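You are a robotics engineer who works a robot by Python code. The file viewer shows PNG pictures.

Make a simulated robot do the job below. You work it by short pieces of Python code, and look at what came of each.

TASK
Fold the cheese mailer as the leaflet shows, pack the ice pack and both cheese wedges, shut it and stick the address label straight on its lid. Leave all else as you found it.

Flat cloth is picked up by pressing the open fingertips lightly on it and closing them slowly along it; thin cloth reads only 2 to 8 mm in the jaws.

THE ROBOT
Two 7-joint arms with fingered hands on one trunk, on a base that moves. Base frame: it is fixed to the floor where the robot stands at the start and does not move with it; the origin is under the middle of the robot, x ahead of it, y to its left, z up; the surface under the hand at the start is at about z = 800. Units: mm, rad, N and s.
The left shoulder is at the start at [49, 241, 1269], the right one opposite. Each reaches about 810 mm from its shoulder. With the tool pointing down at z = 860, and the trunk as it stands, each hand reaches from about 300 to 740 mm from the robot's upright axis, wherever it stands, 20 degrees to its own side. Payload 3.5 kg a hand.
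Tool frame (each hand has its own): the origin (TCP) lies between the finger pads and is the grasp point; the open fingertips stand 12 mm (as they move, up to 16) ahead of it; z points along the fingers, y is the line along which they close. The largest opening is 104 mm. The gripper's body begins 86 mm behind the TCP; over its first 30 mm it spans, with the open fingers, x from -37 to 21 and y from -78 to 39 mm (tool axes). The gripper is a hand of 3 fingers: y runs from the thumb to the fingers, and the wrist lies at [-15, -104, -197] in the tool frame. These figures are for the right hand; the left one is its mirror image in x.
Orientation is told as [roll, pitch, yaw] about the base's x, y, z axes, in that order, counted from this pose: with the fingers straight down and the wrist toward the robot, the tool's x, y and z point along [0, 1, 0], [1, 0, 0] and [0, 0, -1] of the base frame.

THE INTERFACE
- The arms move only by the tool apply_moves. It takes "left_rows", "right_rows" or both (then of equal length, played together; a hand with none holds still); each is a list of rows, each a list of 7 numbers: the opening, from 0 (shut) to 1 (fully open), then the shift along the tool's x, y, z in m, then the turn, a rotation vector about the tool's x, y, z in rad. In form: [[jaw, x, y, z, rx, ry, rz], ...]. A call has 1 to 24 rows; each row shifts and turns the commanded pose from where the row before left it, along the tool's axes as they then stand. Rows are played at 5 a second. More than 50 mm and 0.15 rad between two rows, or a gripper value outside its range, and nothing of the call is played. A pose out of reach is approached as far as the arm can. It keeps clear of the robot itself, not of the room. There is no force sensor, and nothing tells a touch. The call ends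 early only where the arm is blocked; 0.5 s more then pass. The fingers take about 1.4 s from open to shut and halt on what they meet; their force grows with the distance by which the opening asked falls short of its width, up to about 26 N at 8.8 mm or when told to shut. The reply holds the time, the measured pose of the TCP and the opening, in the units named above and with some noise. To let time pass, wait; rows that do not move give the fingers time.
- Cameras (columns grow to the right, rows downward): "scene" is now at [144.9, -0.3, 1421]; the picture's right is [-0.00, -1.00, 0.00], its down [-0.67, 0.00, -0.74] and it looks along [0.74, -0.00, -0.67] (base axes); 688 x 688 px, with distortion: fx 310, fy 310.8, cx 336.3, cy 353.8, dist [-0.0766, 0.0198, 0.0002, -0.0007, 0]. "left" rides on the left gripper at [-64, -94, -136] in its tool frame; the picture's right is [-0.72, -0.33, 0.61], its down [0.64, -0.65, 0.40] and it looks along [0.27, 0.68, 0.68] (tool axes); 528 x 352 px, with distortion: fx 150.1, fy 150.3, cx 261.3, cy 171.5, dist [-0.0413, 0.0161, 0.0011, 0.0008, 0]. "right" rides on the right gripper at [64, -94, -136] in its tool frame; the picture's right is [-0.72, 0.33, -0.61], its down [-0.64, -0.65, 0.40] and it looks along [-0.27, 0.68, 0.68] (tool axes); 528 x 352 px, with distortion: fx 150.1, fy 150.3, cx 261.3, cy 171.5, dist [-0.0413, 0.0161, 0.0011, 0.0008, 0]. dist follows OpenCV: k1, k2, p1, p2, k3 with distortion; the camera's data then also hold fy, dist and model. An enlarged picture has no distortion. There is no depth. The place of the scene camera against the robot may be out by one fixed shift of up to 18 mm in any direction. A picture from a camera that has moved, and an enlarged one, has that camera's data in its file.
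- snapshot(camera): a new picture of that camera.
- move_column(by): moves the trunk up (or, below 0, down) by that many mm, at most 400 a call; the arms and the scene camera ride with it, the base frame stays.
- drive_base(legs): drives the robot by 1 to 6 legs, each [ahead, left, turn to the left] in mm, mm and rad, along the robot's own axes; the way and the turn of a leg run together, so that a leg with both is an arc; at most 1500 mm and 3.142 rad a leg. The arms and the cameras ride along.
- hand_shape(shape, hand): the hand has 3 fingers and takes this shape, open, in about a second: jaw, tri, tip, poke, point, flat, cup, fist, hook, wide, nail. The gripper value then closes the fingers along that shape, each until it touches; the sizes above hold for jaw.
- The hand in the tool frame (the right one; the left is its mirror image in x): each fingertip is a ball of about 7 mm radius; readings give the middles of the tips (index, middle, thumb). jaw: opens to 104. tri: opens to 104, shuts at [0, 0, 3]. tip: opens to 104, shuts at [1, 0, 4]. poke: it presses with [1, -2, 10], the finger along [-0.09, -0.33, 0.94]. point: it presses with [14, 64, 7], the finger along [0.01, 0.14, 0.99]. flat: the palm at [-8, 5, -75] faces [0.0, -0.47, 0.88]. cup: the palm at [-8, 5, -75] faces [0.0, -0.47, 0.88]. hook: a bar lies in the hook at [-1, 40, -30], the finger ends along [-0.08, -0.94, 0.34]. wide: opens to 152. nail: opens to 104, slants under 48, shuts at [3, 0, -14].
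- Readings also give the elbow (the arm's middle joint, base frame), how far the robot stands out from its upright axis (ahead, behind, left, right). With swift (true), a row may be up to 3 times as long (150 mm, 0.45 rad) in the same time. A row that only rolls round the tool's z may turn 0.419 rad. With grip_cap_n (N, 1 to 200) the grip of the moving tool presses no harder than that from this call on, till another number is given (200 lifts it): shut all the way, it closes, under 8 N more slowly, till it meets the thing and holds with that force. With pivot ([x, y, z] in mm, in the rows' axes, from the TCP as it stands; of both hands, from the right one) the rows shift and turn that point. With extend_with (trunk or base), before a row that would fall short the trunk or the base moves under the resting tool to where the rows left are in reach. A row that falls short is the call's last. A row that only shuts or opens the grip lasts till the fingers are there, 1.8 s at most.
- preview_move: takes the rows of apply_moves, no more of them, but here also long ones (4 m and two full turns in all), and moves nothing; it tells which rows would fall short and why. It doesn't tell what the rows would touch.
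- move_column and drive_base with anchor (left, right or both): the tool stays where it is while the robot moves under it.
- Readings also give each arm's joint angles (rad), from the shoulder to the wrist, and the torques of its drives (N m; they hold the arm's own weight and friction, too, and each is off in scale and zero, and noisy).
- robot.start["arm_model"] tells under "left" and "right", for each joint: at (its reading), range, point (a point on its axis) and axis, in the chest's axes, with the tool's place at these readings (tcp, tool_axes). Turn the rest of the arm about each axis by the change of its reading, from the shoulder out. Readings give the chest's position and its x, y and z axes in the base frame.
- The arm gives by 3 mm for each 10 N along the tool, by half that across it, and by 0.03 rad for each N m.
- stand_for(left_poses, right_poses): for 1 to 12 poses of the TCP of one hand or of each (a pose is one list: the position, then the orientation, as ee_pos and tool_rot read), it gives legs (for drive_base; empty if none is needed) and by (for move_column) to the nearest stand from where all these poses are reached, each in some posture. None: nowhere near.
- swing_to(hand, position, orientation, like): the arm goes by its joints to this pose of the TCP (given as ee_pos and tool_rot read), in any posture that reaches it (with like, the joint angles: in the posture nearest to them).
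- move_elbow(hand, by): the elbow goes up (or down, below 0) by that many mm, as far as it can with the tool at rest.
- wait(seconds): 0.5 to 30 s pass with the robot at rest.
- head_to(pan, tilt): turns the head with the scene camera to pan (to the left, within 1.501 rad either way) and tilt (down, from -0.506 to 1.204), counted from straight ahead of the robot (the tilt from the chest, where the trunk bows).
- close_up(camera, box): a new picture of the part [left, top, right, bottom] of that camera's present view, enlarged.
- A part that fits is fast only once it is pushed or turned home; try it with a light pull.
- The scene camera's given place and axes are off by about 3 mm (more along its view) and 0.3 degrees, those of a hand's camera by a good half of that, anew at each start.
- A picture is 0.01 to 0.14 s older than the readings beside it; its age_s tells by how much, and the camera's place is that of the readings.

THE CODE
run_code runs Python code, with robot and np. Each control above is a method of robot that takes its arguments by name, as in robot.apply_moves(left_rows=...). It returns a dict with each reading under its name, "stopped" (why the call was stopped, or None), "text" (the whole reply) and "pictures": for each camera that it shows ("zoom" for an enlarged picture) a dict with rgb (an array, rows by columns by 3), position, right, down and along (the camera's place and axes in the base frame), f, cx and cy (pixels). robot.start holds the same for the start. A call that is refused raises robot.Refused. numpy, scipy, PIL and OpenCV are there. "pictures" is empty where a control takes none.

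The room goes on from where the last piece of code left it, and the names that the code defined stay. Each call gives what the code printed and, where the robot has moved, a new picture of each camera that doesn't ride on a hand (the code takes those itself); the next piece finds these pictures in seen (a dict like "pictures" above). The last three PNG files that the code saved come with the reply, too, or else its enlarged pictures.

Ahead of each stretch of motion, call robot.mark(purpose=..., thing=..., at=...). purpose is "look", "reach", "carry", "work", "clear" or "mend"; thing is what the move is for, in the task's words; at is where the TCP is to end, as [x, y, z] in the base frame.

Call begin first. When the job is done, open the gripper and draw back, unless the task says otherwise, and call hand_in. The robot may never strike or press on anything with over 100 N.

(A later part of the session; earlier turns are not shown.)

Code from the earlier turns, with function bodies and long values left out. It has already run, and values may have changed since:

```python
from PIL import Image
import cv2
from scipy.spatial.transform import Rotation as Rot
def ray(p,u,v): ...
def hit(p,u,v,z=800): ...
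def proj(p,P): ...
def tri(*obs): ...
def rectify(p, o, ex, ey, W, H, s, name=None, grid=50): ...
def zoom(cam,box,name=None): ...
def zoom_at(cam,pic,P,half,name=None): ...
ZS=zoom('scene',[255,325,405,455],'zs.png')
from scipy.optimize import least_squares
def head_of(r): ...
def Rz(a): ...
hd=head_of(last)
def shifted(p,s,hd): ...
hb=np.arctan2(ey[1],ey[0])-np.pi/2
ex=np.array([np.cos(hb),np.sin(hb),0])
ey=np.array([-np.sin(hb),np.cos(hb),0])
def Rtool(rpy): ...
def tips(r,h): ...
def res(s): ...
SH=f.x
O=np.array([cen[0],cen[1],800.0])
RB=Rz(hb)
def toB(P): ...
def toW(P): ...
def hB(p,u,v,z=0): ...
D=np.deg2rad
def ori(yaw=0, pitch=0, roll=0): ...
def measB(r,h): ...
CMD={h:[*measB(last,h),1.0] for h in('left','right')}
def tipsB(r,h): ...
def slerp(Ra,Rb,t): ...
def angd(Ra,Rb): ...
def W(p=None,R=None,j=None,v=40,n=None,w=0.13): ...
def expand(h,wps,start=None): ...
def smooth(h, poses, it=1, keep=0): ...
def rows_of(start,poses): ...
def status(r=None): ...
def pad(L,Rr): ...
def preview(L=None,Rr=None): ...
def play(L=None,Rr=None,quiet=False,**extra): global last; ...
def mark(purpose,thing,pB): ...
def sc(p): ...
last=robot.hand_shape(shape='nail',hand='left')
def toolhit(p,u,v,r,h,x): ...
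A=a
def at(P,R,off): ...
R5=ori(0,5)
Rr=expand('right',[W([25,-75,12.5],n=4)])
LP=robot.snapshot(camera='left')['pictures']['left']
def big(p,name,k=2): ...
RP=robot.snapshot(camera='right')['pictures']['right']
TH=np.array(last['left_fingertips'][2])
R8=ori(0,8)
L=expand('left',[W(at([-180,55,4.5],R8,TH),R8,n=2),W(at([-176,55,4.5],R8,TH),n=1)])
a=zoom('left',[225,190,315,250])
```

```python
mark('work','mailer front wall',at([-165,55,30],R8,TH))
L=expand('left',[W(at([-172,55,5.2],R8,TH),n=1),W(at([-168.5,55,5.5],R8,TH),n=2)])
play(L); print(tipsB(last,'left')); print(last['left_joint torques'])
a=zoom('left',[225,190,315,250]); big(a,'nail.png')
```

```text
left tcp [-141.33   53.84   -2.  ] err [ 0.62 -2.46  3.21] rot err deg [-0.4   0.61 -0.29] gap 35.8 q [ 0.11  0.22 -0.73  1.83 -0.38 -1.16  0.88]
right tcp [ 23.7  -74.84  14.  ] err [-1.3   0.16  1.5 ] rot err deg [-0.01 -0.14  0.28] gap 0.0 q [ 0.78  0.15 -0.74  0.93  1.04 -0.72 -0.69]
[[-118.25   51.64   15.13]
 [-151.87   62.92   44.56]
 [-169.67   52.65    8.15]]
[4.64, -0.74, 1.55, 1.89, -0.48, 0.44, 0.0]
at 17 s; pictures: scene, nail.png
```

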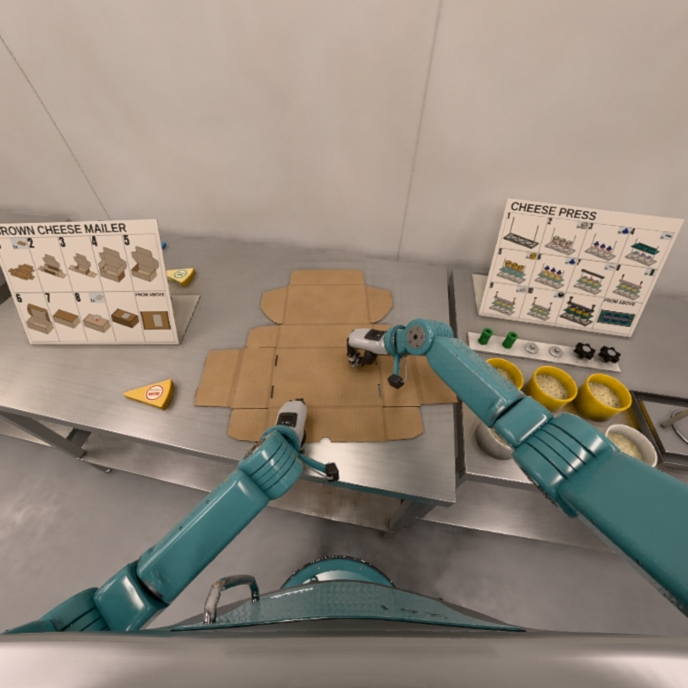

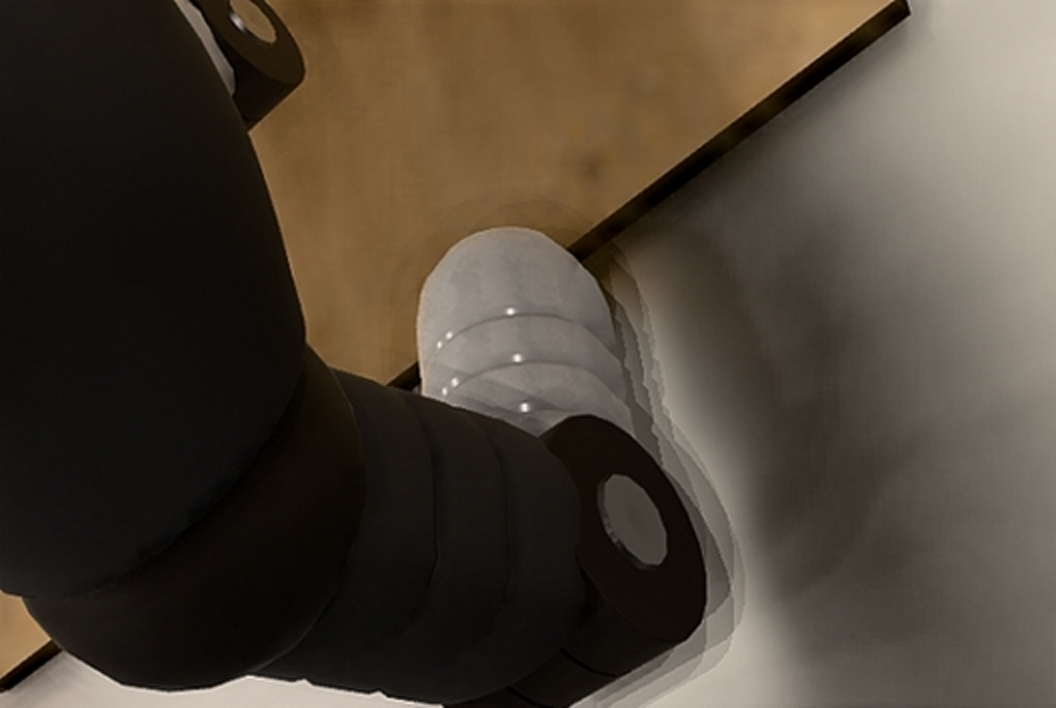

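```python
L=expand('left',[W(at([-167.5,55,11],R8,TH),n=1),W(at([-166.5,55,17],R8,TH),n=1),W(at([-165,55,23],R8,TH),n=1)])
play(L); print(tipsB(last,'left')); print(last['left_joint torques'])
a=zoom('left',[225,190,315,250]); big(a,'nail.png')
LP=robot.snapshot(camera='left')['pictures']['left']; big(LP,'left.png')
```

```text
left tcp [-137.94   55.67   10.7 ] err [ 0.51 -0.63 -1.59] rot err deg [-0.17  0.32 -0.09] gap 34.3 q [ 0.12  0.22 -0.73  1.87 -0.37 -1.2   0.85]
right tcp [ 24.53 -74.67  14.  ] err [-0.47  0.33  1.5 ] rot err deg [ 0.06 -0.05  0.19] gap 0.0 q [ 0.78  0.15 -0.74  0.93  1.04 -0.72 -0.68]
[[-114.94   53.48   27.93]
 [-148.75   64.52   57.25]
 [-164.55   53.74   22.46]]
[5.03, -2.01, 0.98, 5.09, -0.46, 0.48, 0.02]
at 18 s; pictures: scene, nail.png, left.png
```

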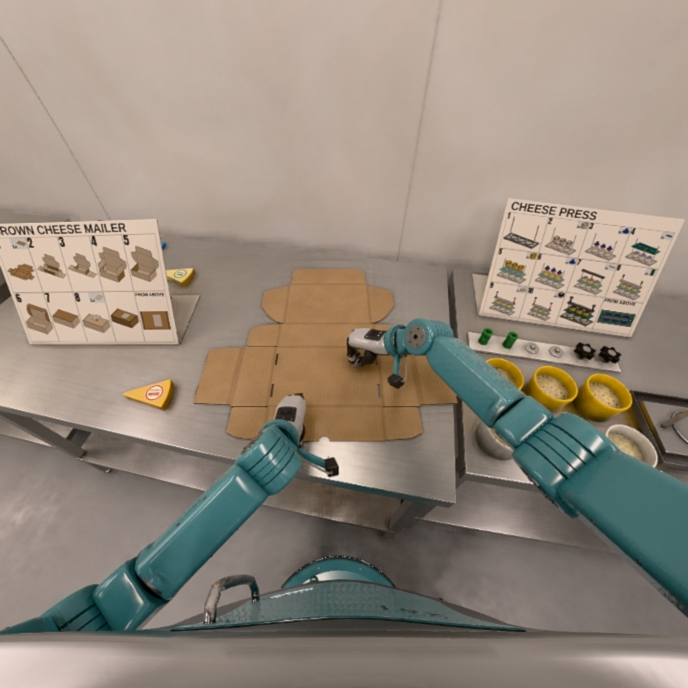

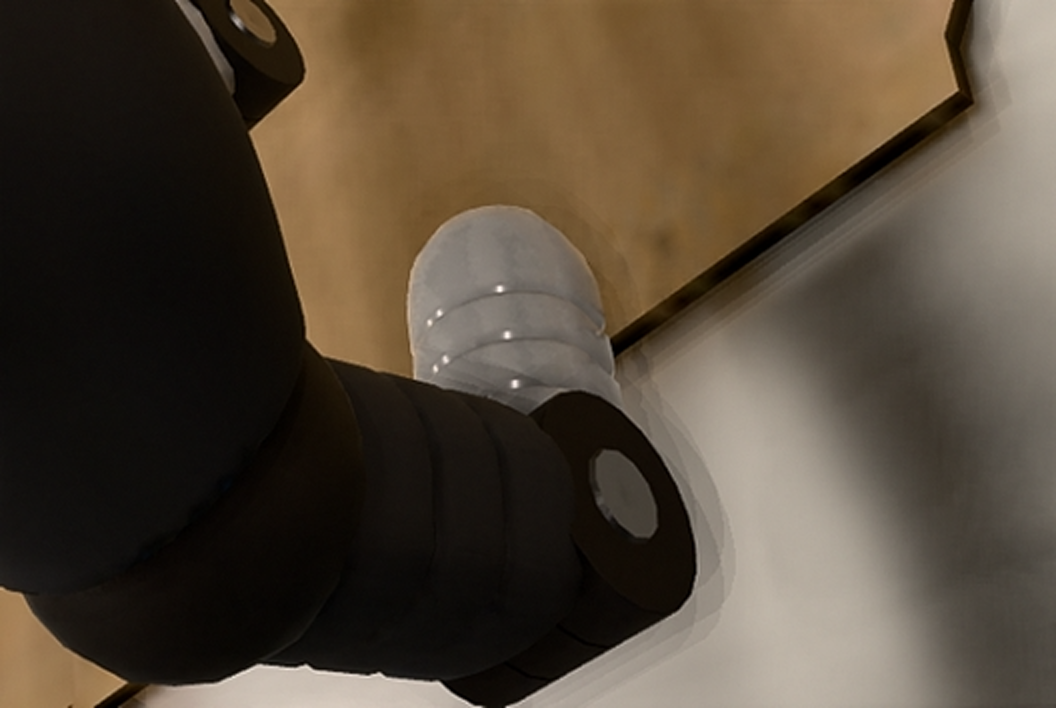

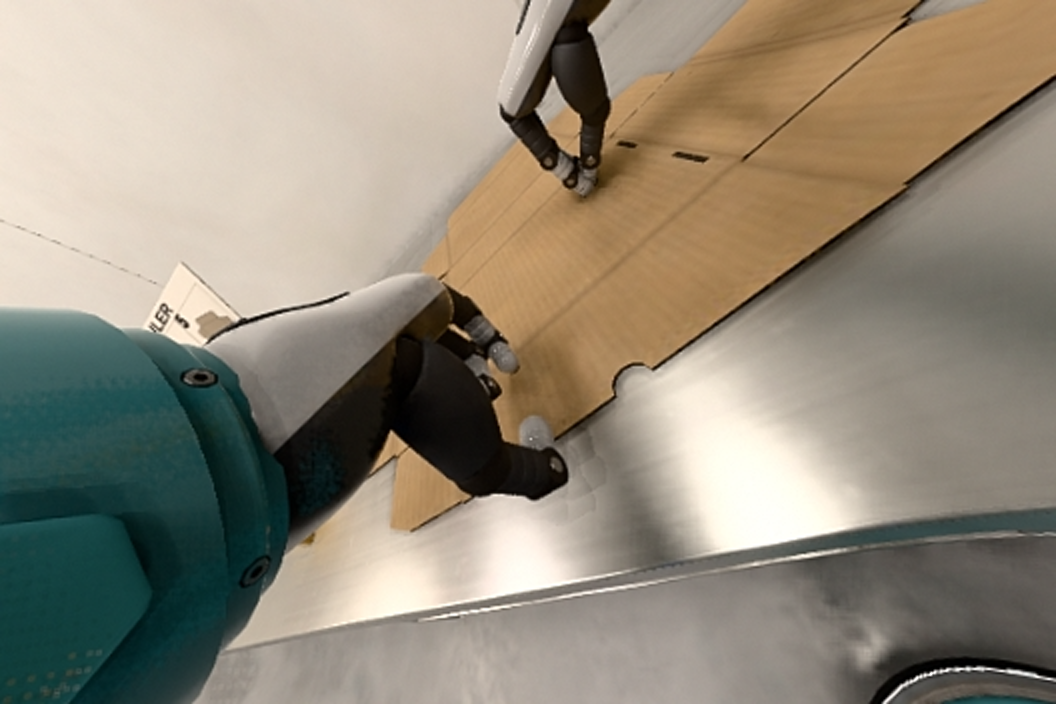

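```python
a=zoom_at('left',LP,tips(last,'right').mean(0),22); big(a,'nail.png')
RP=robot.snapshot(camera='right')['pictures']['right']
b=zoom_at('right',RP,tips(last,'left')[0],40); big(b,'nail2.png')
c=zoom('left',[225,150,285,190]); big(c,'nail3.png')
```

```text
at 18 s; pictures: nail.png, nail2.png, nail3.png
```

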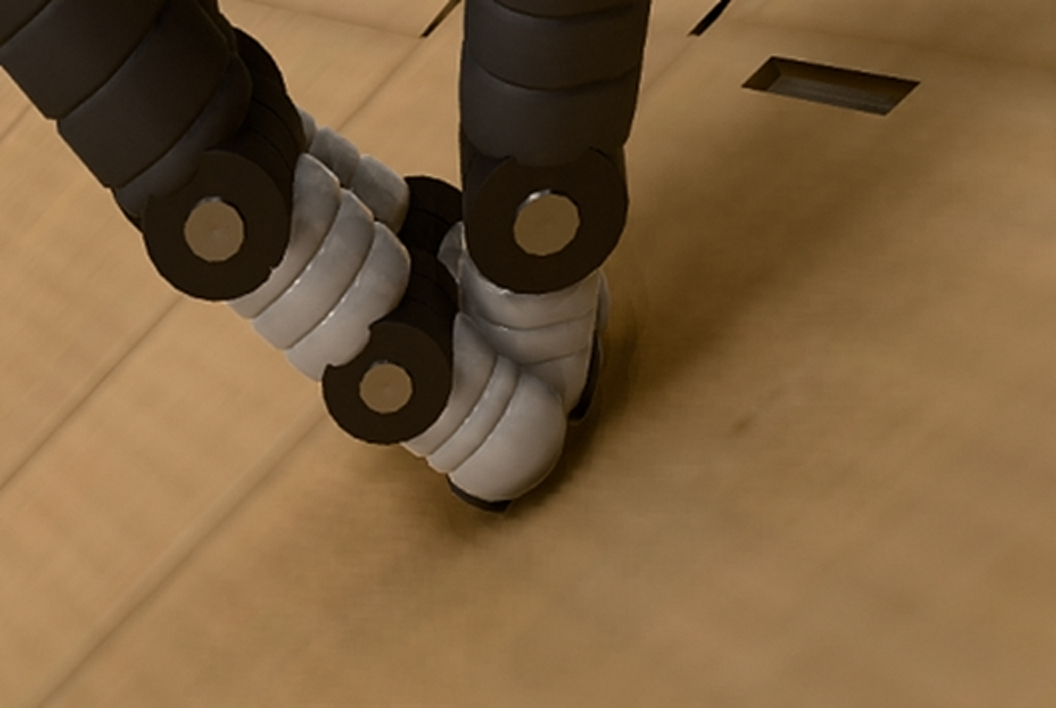

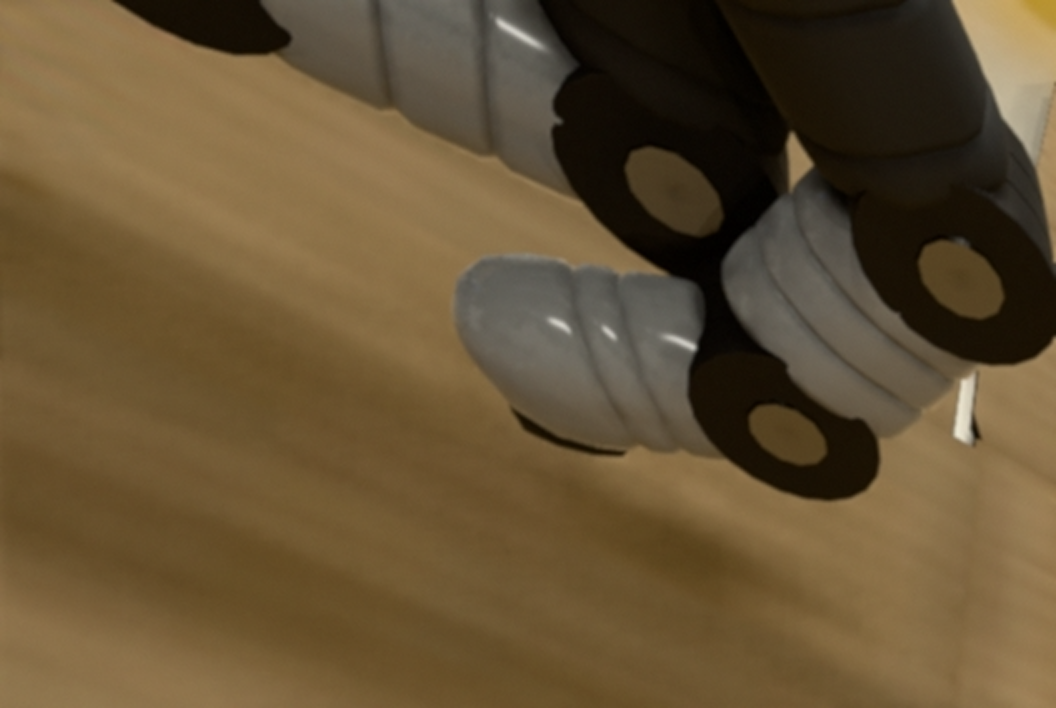

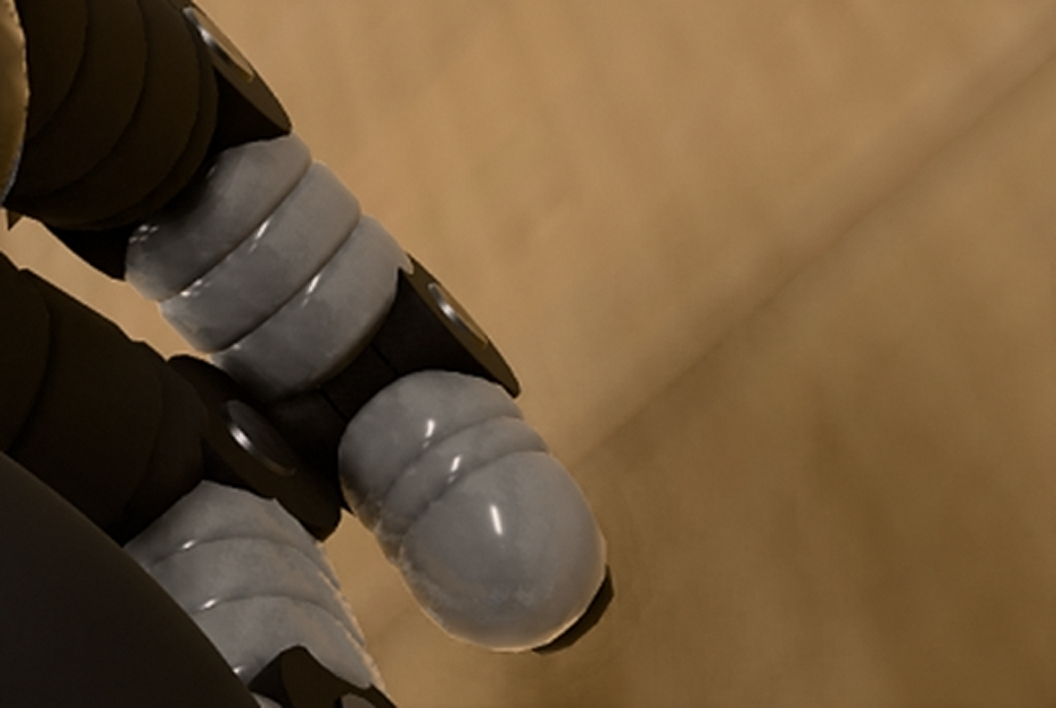

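```python
def slots(p,guess,z=3):
    # centroid of the four slots in a rectified view
    im=rectify(p,toW([0,0,z]),-ey,ex,800,800,0.4,None,grid=0)
    return im
Zn=sc(zoom('scene',[215,310,440,455]))
a=slots(shifted(ZS,SH,hd),None); b=slots(Zn,None)
Image.fromarray(np.hstack([a,b])).save('cmp.png')
```

```text
at 18 s; pictures: cmp.png
```

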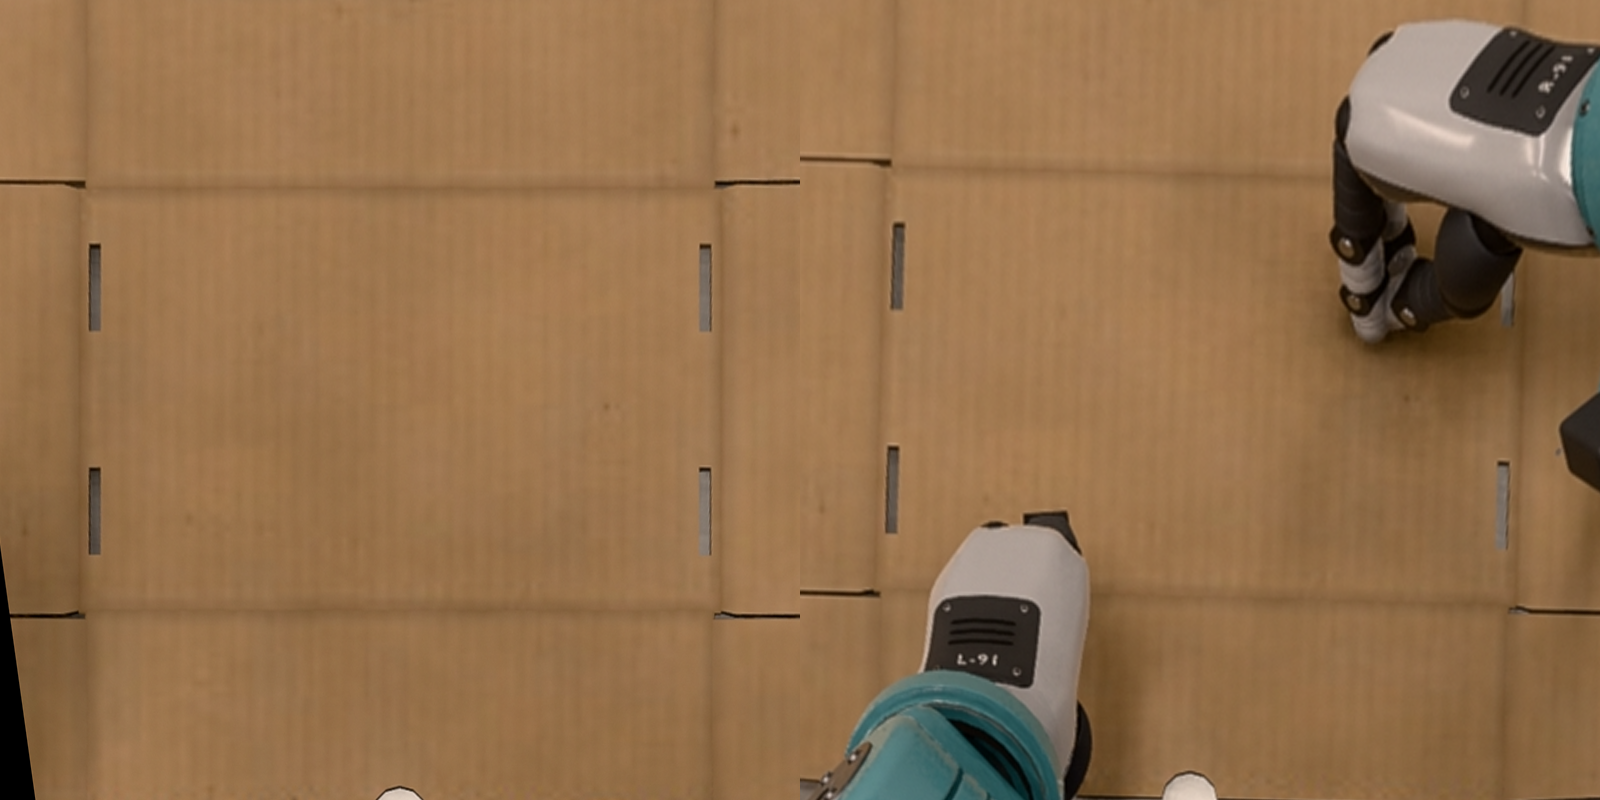

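```python
print(last['right_fingertips']); print(tipsB(last,'right')); print(last['right_joint torques'])
print(last['text'])
```

```text
[[5.7, 1.7, 4.3], [-13.7, 0.1, 2.1], [-1.8, -0.1, 0.3]]
[[ 21.7  -69.16  10.06]
 [ 35.35 -83.08  11.95]
 [ 25.88 -75.86  13.69]]
[10.93, -0.78, 1.22, 3.64, 0.06, -0.15, -0.01]
time: 17.9
left_ee_pos: [725.4, -831.4, 810.7]
left_tool_rot: [-0.003, -0.134, 0.588]
left_finger_gap: 34.3
left_shape: nail
left_fingertips: [[-2.2, 25.1, -14.0], [8.7, -4.5, -47.6], [-2.0, -24.8, -15.2]]
left_joint angles: [0.117, 0.222, -0.726, 1.873, -0.374, -1.199, 0.852]
left_joint torques: [5.03, -2.01, 0.98, 5.09, -0.46, 0.48, 0.02]
left_elbow: [336.0, -836.5, 972.3]
right_ee_pos: [932.9, -849.5, 814.0]
right_tool_rot: [0.0, -0.176, 1.465]
right_finger_gap: 0.0
right_shape: jaw
right_fingertips: [[5.7, 1.7, 4.3], [-13.7, 0.1, 2.1], [-1.8, -0.1, 0.3]]
right_joint angles: [0.78, 0.15, -0.744, 0.929, 1.037, -0.721, -0.684]
right_joint torques: [10.93, -0.78, 1.22, 3.64, 0.06, -0.15, -0.01]
right_elbow: [782.8, -1215.9, 1054.6]
left joints allow a turn about the tool's z of: [4.538, -0.524]
trunk travel left (down, up): [-365.0, 389.0]
robot x, y, heading: [419.7, -1126.7, 0.564]
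stands out: [625.0, 240.0, 354.0, 342.0]
chest position: [445.1, -1111.4, 1271.4]
chest axes: [[0.8427, 0.5321, -0.0815], [-0.5339, 0.8456, 0.0], [0.0689, 0.0435, 0.9967]]
head pan, tilt: [0.0, 0.902]
at 18 s; pictures: none, as the robot has not moved
```

```python
def reframe(dx,dy,ddeg):
    global O,RB,hb,ex,ey
    Rd=Rz(D(ddeg)); t=np.array([dx,dy,0.])
    O=O+RB@t; RB=RB@Rd; hb+=D(ddeg); ex=RB[:,0].copy(); ey=RB[:,1].copy()
    for h in CMD: CMD[h][0]=Rd.T@(CMD[h][0]-t); CMD[h][1]=Rd.T@CMD[h][1]
reframe(5.4,0,-1.41)
TH=np.array([-1.2,-25.0,-14.4])
mark('mend','mailer front wall',at([-176,55,6.5],R8,TH))
Rr=expand('right',[W([20,-72,24],n=1),W([20,-52,24],ori(62,0),0.9,n=6),W(n=1),W([20,-52,14],n=1),W([20,-52,8.5],n=2)])
L=expand('left',[W(at([-180,55,20],R8,TH),R8,n=3),W(at([-177,55,10],R8,TH),n=4),W(at([-176,55,6.8],R8,TH),n=4)])
play(L,Rr); print(tipsB(last,'left')); print(tipsB(last,'right'),last['right_fingertips']); print(last['left_joint torques'],last['right_joint torques'])
a=zoom('left',[225,190,315,250]); big(a,'nail.png'); A=a
LP=robot.snapshot(camera='left')['pictures']['left']; big(LP,'left.png')
```

```text
left tcp [-149.23   55.01   -3.6 ] err [ 0.01 -1.19  0.38] rot err deg [-0.28  0.32  0.05] gap 34.7 q [ 0.11  0.25 -0.74  1.84 -0.36 -1.14  0.87]
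right tcp [ 21.97 -51.26  13.6 ] err [1.97 0.74 5.1 ] rot err deg [ 0.83 -0.51  0.25] gap 94.5 q [ 0.98 -0.03 -0.78  0.54  1.11 -0.86 -0.93]
[[-126.22   52.92   13.64]
 [-160.06   63.93   42.93]
 [-176.31   53.34    7.19]]
[[ 41.7   -0.67  10.11]
 [ 56.39 -10.12  12.1 ]
 [ -3.69 -99.84   9.47]] [[6.1, 53.9, 4.4], [-11.3, 52.4, 2.4], [0.1, -55.0, 3.2]]
[4.5, -1.46, 1.15, 4.17, -0.24, 0.33, -0.02] [10.25, -2.11, 0.22, 3.13, -0.15, 0.06, 0.07]
at 21 s; pictures: scene, nail.png, left.png
```

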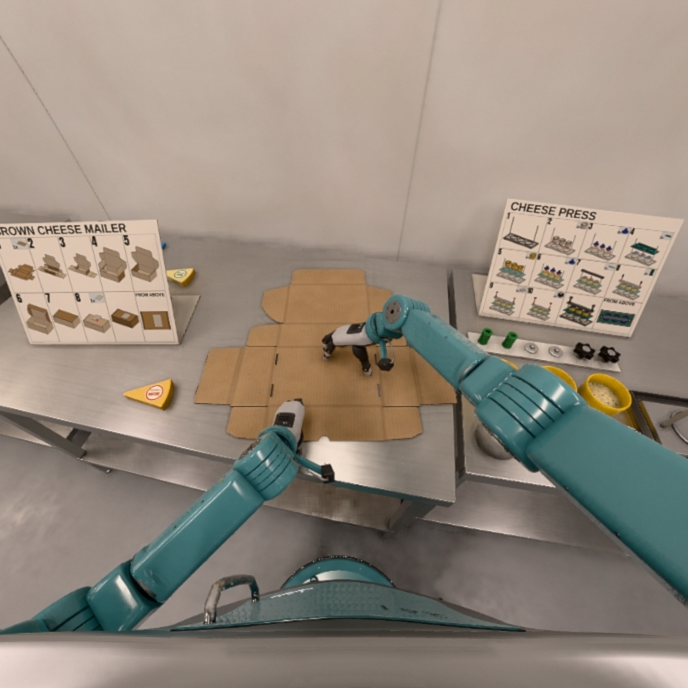

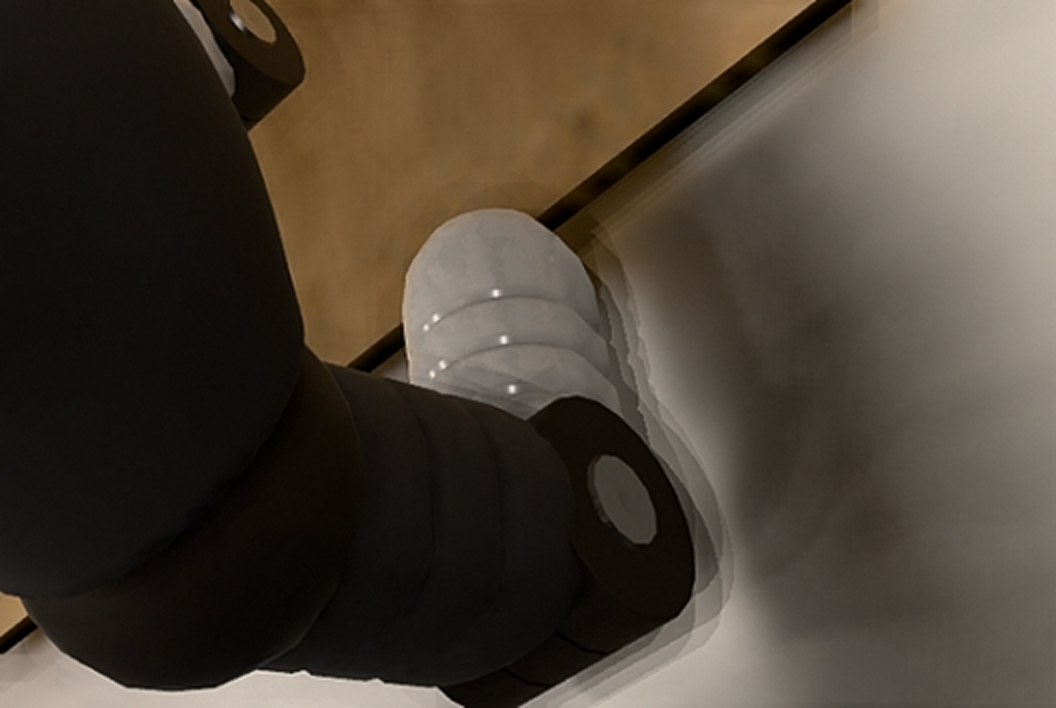

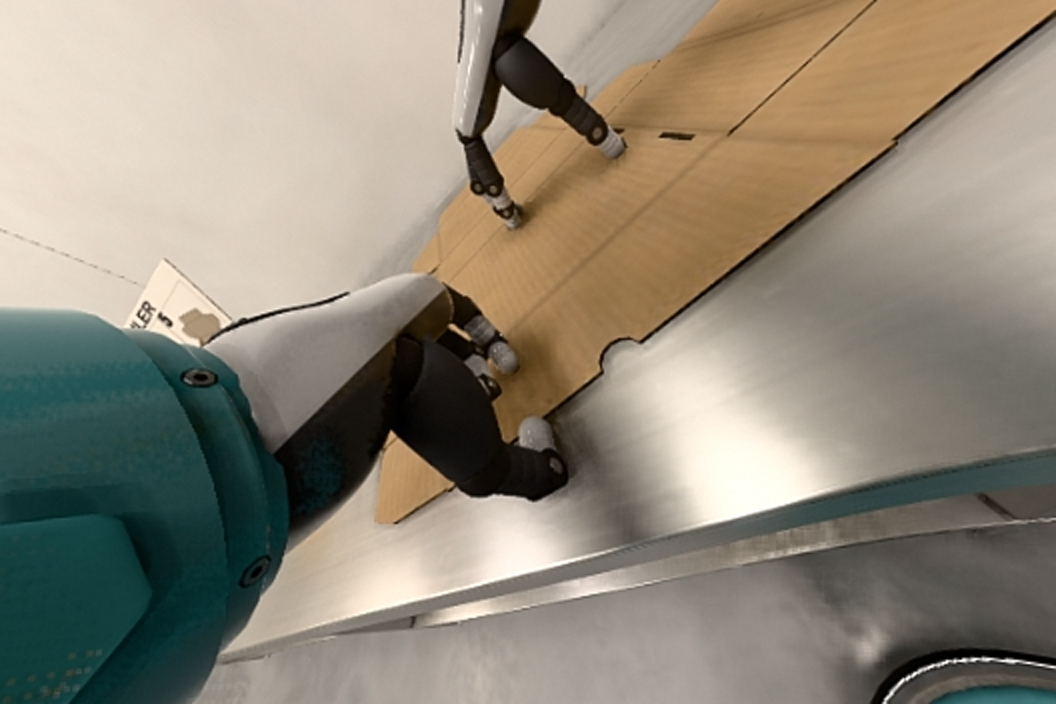

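```python
def fw(alpha,rad,Y=55): return np.array([-85-rad*np.cos(D(alpha)),Y,2+rad*np.sin(D(alpha))])
mark('work','mailer front wall',at(fw(27,82.5),ori(0,22),TH))
wps=[W(at([-171.5,55,6.2],R8,TH),n=1),W(at([-168,55,6.4],R8,TH),n=2)]
for al,rad,pt in ((5.5,83,9),(9,83,11),(14,83,14),(20,83,18),(27,82.5,22)):
    Rk=ori(0,pt); wps.append(W(at(fw(al,rad),Rk,TH),Rk,n=1))
play(expand('left',wps)); print(tipsB(last,'left')); print(last['left_joint torques'],last['right_joint torques'])
a=zoom('left',[225,190,315,250]); big(a,'nail.png'); A=a
LP=robot.snapshot(camera='left')['pictures']['left']; big(LP,'left.png')
```

```text
left tcp [-131.52   55.87   30.8 ] err [-1.59 -0.33 -4.67] rot err deg [0.21 0.34 0.  ] gap 35.6 q [ 0.04  0.26 -0.75  1.9  -0.64 -1.01  0.99]
right tcp [ 23.04 -49.57  13.7 ] err [3.04 2.43 5.2 ] rot err deg [ 0.3  -0.42  0.25] gap 91.5 q [ 0.99 -0.04 -0.78  0.52  1.11 -0.86 -0.93]
[[-113.36   53.59   53.07]
 [-153.27   64.41   73.41]
 [-161.52   54.76   33.73]]
[6.5, -3.35, 1.13, 6.51, -1.02, 1.52, 0.3] [8.7, -2.18, -0.53, 1.49, -0.26, -0.72, 0.03]
at 23 s; pictures: scene, nail.png, left.png
```

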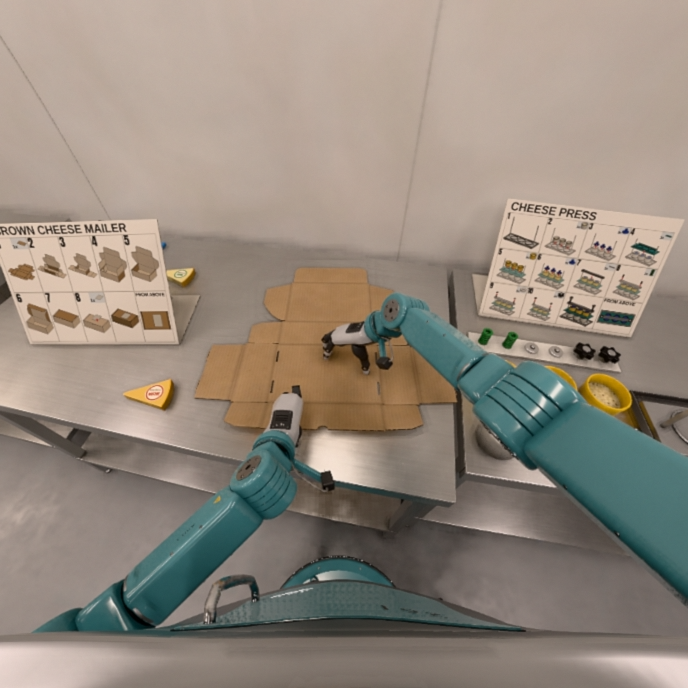

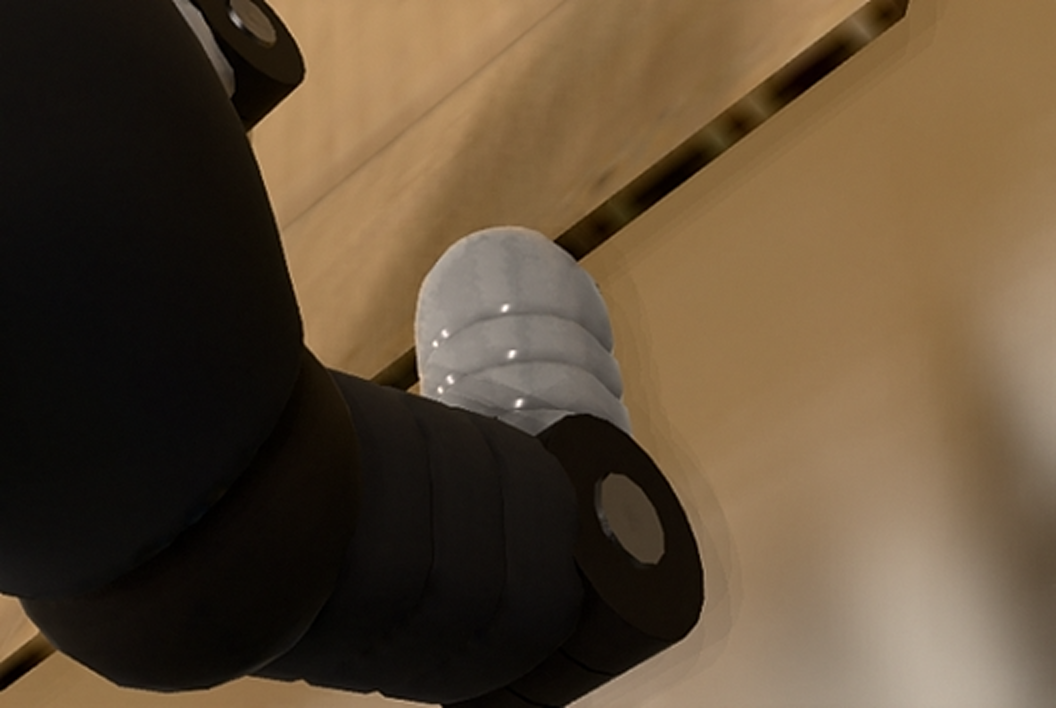

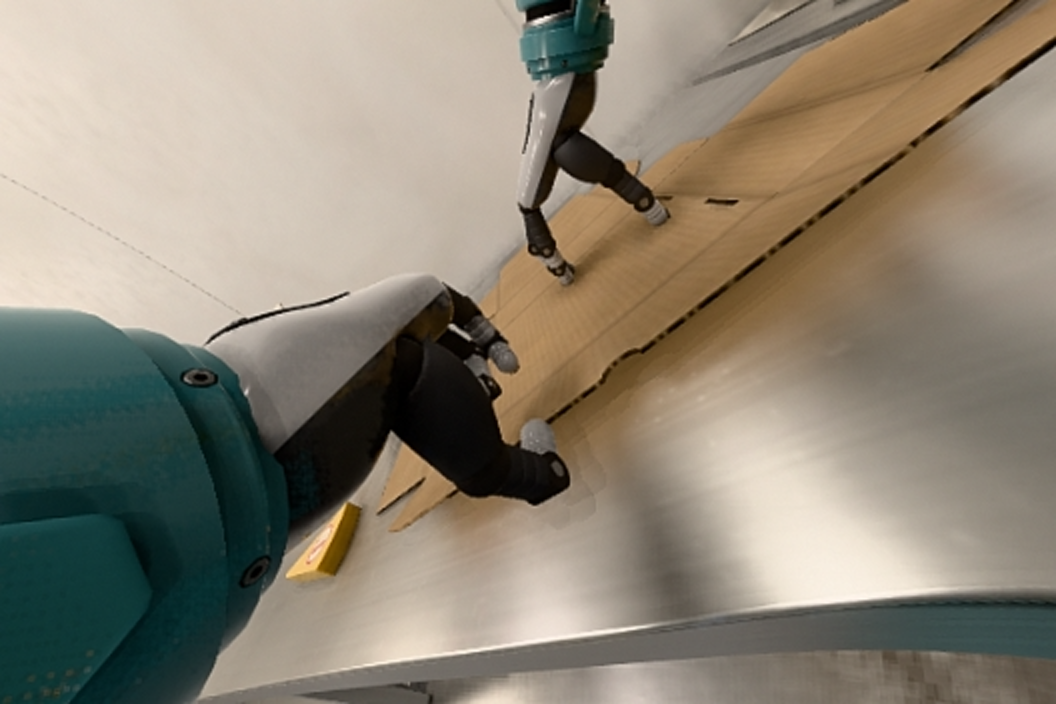

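```python
Zn=sc(zoom('scene',[185,255,470,455],'z.png'))
RP=robot.snapshot(camera='right')['pictures']['right']; big(RP,'right.png')
a=zoom('left',[150,200,300,300]); big(a,'nail.png')
```

```text
at 23 s; pictures: z.png, right.png, nail.png
```

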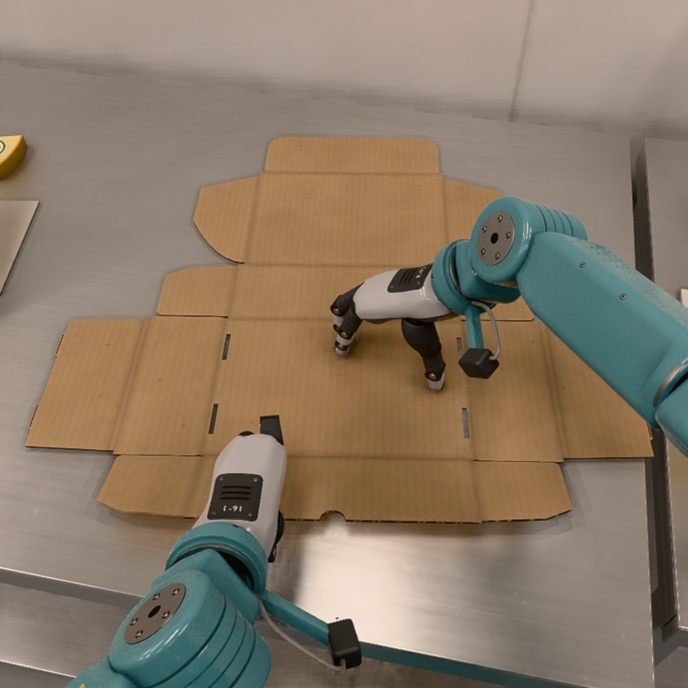

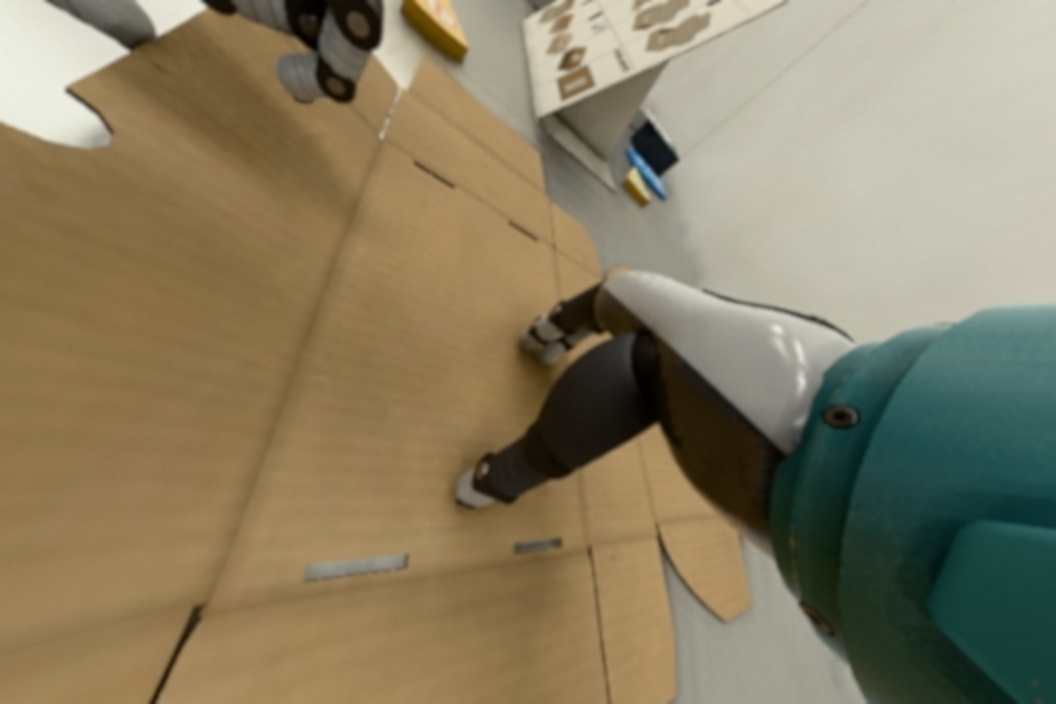

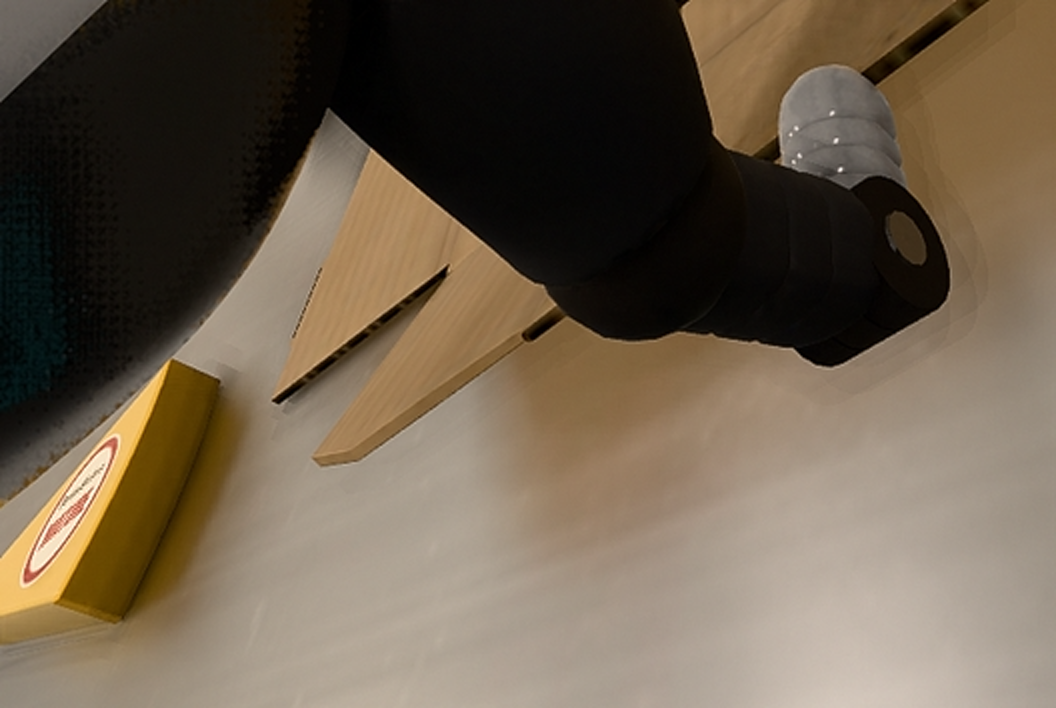

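```python
def mir(P): return [(x,-y) for x,y in P]
PAN={'base':(None,None,[(-85,-129),(-85,129),(85,129),(85,-129)]),
 'front':('base',((-85,0),(0,1)),[(-85,-125.5),(-165,-125.5),(-165,-11),(-154,0),(-165,11),(-165,125.5),(-85,125.5)]),
 'back':('base',((85,0),(0,-1)),[(85,-125.5),(167,-125.5),(167,125.5),(85,125.5)]),
 'lid':('back',((167,0),(0,-1)),[(167,-117),(331,-117),(331,117),(167,117)]),
 'tuck':('lid',((331,0),(0,-1)),[(331,-113),(392,-113),(407,-98),(407,98),(392,113),(331,113)])}
for s,sg in (('L',1),('R',-1)):
    f=(lambda P:P) if sg>0 else mir
    PAN['fe'+s]=('front',((0,125.5*sg),(sg,0)),f([(-87,125.5),(-87,202),(-90,205),(-148,205),(-160,180),(-163,125.5)]))
    PAN['be'+s]=('back',((0,125.5*sg),(sg,0)),f([(87,125.5),(87,202),(90,205),(150,205),(161,180),(164,125.5)]))
    PAN['side'+s]=('base',((0,129*sg),(sg,0)),f([(-86,129),(-86,210),(86,210),(86,129)]))
    PAN['top'+s]=('side'+s,((0,210*sg),(sg,0)),f([(-82,210),(-82,217),(82,217),(82,210)]))
    PAN['in'+s]=('top'+s,((0,217*sg),(sg,0)),f([(-82,217),(-79,296),(-61,296),(-59,299),(-31,299),(-29,296),(29,296),(31,299),(59,299),(61,296),(79,296),(82,217)]))
    PAN['wing'+s]=('lid',((0,117*sg),(sg,0)),f([(168,117),(171,132),(180,147),(200,166),(239,190),(300,190),(324,120)]))
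SLOT={'fl':(-45,122),'bl':(45,122),'fr':(-45,-122),'br':(45,-122)}
ST=dict(x=0,y=0,z=0,rx=0,ry=0,rz=0,**{k:0. for k in PAN if k!='base'})
HZ=1.5
def ptf(name,st):
    par,hg,_=PAN[name]
    if par is None: return Rot.from_euler('xyz',[st['rx'],st['ry'],st['rz']],degrees=True).as_matrix(),np.array([st['x'],st['y'],st['z']],float)
    R,t=ptf(par,st); c=np.array([*hg[0],HZ]); Rh=Rot.from_rotvec(D(st[name])*np.array([*hg[1],0.])).as_matrix()
    return R@Rh,t+R@(c-Rh@c)
def pp(name,xy,st=None,z=3):
    R,t=ptf(name,st or ST); xy=np.atleast_2d(np.array(xy,float))
    if xy.shape[1]==2: xy=np.c_[xy,np.full(len(xy),z)]
    return np.squeeze(xy@R.T+t)
def overlay(p,name=None,st=None,k=1,only=None):
    im=cv2.resize(p['rgb'],None,fx=k,fy=k,interpolation=cv2.INTER_CUBIC) if k!=1 else p['rgb'].copy()
    polys=[(n,PAN[n][2]) for n in PAN]+[('base',[(x-17.5,y-2.5),(x-17.5,y+2.5),(x+17.5,y+2.5),(x+17.5,y-2.5)]) for x,y in SLOT.values()]
    for n,poly in polys:
        if only and n not in only: continue
        P=toW(pp(n,poly,st)); P=np.vstack([np.linspace(P[i],P[(i+1)%len(P)],12) for i in range(len(P))])
        v=P-p['position']; dep=v@p['along']; ok=dep>0.25*np.linalg.norm(v,axis=1); uv=(proj(p,P)+0.5)*k-0.5
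        for i in range(len(P)-1):
            if ok[i] and ok[i+1] and np.abs(uv[i:i+2]).max()<5000: cv2.line(im,tuple(np.round(uv[i]*16).astype(int).tolist()),tuple(np.round(uv[i+1]*16).astype(int).tolist()),(0,255,255),1,cv2.LINE_AA,4)
    if name: Image.fromarray(im).save(name)
    return im
def fit(obs,free,st=None):
    st=st or ST
    def res(x):
        s=dict(st); s.update(zip(free,x)); out=[]
        for p,(u,v),n,xy in obs:
            o,d=ray(p,u,v); w=toW(pp(n,xy,s))-o; out+=list(w-d*(w@d))
        return out
    f=least_squares(res,[st[k] for k in free]); st.update(zip(free,[float(v) for v in f.x]))
    print({k:round(st[k],1) for k in free},'res',np.linalg.norm(np.array(res(f.x)).reshape(-1,3),axis=1))
obs=[(Zn,(214,418.5),'base',SLOT['fl']),(Zn,(226,346),'base',SLOT['bl']),(Zn,(466,423),'base',SLOT['fr']),
 (RP,(434/2,174/2),'base',SLOT['fl']),(RP,(523/2,231/2),'base',SLOT['bl']),(RP,(357/2,568/2),'base',SLOT['fr']),(RP,(538/2,546/2),'base',SLOT['br']),
 (Zn,(333,511),'front',(-154,0)),(Zn,(481,522),'front',(-165,-125.5)),(LP,(610/2,366/2),'front',(-154,0))]
fit(obs,['x','y','z','rx','ry','rz','front'])
overlay(Zn,'z.png',k=1.5); _=overlay(LP,'left.png',k=2)
```

```text
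{'x': 4.9, 'y': -0.2, 'z': 2.7, 'rx': -0.5, 'ry': 1.3, 'rz': -1.6, 'front': 18.2} res [1.2  1.18 0.76 0.27 0.99 0.87 1.32 1.35 1.4  3.48]
at 23 s; pictures: z.png, left.png
```

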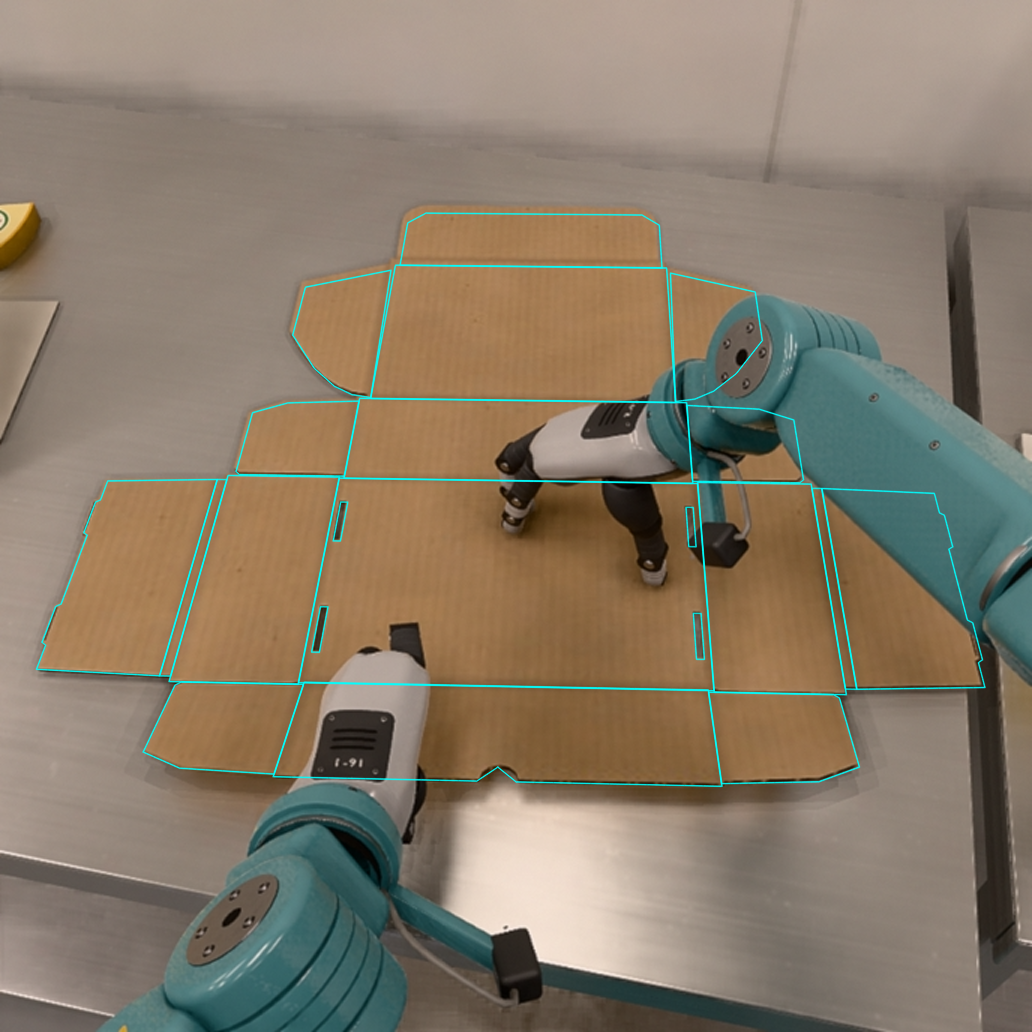

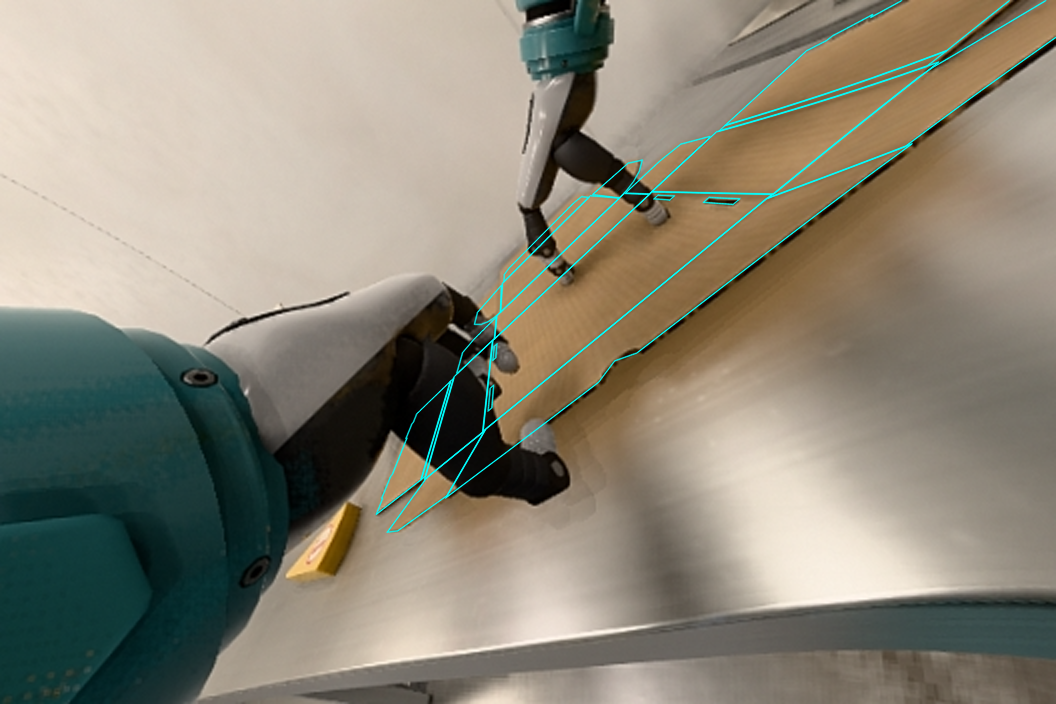

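```python
AM=robot.start['arm_model']
def fk(h,q,r=None):
    r=r or last; m=AM[h]; R=np.eye(3); t=np.zeros(3); pts=[]; axs=[]
    for i in range(7):
        p=R@np.array(m['point'][i])+t; a=R@np.array(m['axis'][i]); a/=np.linalg.norm(a); pts.append(p); axs.append(a)
        Ri=Rot.from_rotvec(a*(q[i]-m['at'][i])).as_matrix(); R=Ri@R; t=Ri@(t-p)+p
    tcp=R@np.array(m['tcp'])+t; Rt=R@np.array(m['tool_axes']).T
    C=np.array(r['chest axes']).T; c=np.array(r['chest position'])
    return toB(C@tcp+c),RB.T@C@Rt,toB(np.array(pts)@C.T+c),np.array(axs)@C.T@RB
def force(h,tau0,P=None,r=None):
    r=r or last; p,R,pts,axs=fk(h,r[h+'_joint angles'],r); P=p if P is None else P
    J=np.cross(axs,(P-pts)/1000); dt=np.array(r[h+'_joint torques'])-np.array(tau0)
    w=np.array([1,1,1,1,3,3,3.]); F=np.linalg.lstsq(J*w[:,None],dt*w,rcond=None)[0]
    return F,J@F-dt
for h in('left','right'): print(fk(h,last[h+'_joint angles'])[0],measB(last,h)[0])
print(force('left',[5.03,-2.01,0.98,5.09,-0.46,0.48,0.02],tipsB(last,'left')[2]))
print(force('right',[10.25,-2.11,0.22,3.13,-0.15,0.06,0.07]))
print(tipsB(last,'right'))
```

```text
[-131.55   57.04   30.87] [-131.52   55.87   30.8 ]
[ 24.1  -49.54  14.56] [ 23.04 -49.57  13.7 ]
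(array([ 3.12, -2.42,  2.74]), array([ 0.85, -0.12,  0.04,  0.2 ,  0.28, -0.21, -0.09]))
(array([-3.11, -1.04, -1.04]), array([-0.42,  0.39,  0.19,  0.73,  0.02,  0.03,  0.08]))
[[ 41.8   -0.65   9.49]
 [ 57.46  -8.89  10.36]
 [  0.23 -94.71   9.1 ]]
at 23 s; pictures: none, as the robot has not moved
```

```python
def adopt():
    reframe(ST['x'],ST['y'],ST['rz']); ST.update(x=0,y=0,rz=0,z=0,rx=0,ry=0)
adopt()
print(tipsB(last,'left')[2],CMD['left'][0]+CMD['left'][1]@TH)
mark('work','mailer front wall',at(fw(88,71),ori(0,15),TH))
wps=[]
for al,rad,pt in ((33,86.5,25),(41,85.5,28),(49,84,28),(57,81.5,28),(65,78,26),(73,75,23),(81,72.5,19),(88,71,15)):
    Rk=ori(0,pt); wps.append(W(at(fw(al,rad),Rk,TH),Rk,n=1))
play(expand('left',wps),expand('right',[W(CMD['right'][0]+[0,0,-1.5],n=1)])); print(tipsB(last,'left')); print(last['left_joint torques'],last['right_joint torques'])
LP=robot.snapshot(camera='left')['pictures']['left']
Zn=sc(zoom('scene',[185,255,470,455]))
ST['front']=92; overlay(Zn,'z.png',k=1.5); _=overlay(LP,'left.png',k=2)
```

```text
[-167.87   50.27   33.73] [-164.86   50.59   39.45]
left tcp [-61.04  54.3   64.1 ] err [-1.44 -1.9  -1.42] rot err deg [ 0.    0.33 -0.04] gap 34.0 q [ 0.34  0.23 -0.69  1.77 -0.26 -1.13  0.78]
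right tcp [ 21.15 -48.7   14.2 ] err [4.6 2.7 7.2] rot err deg [ 0.46 -0.74  0.08] gap 95.5 q [ 0.99 -0.04 -0.78  0.52  1.11 -0.85 -0.93]
[[-40.3   52.09  84.  ]
 [-77.44  63.01 109.01]
 [-89.03  53.12  72.69]]
[8.7, -0.43, 2.75, 3.95, -0.79, 0.63, 0.0] [7.93, -1.78, -0.62, 1.23, -0.33, -0.95, 0.04]
at 25 s; pictures: scene, z.png, left.png
```

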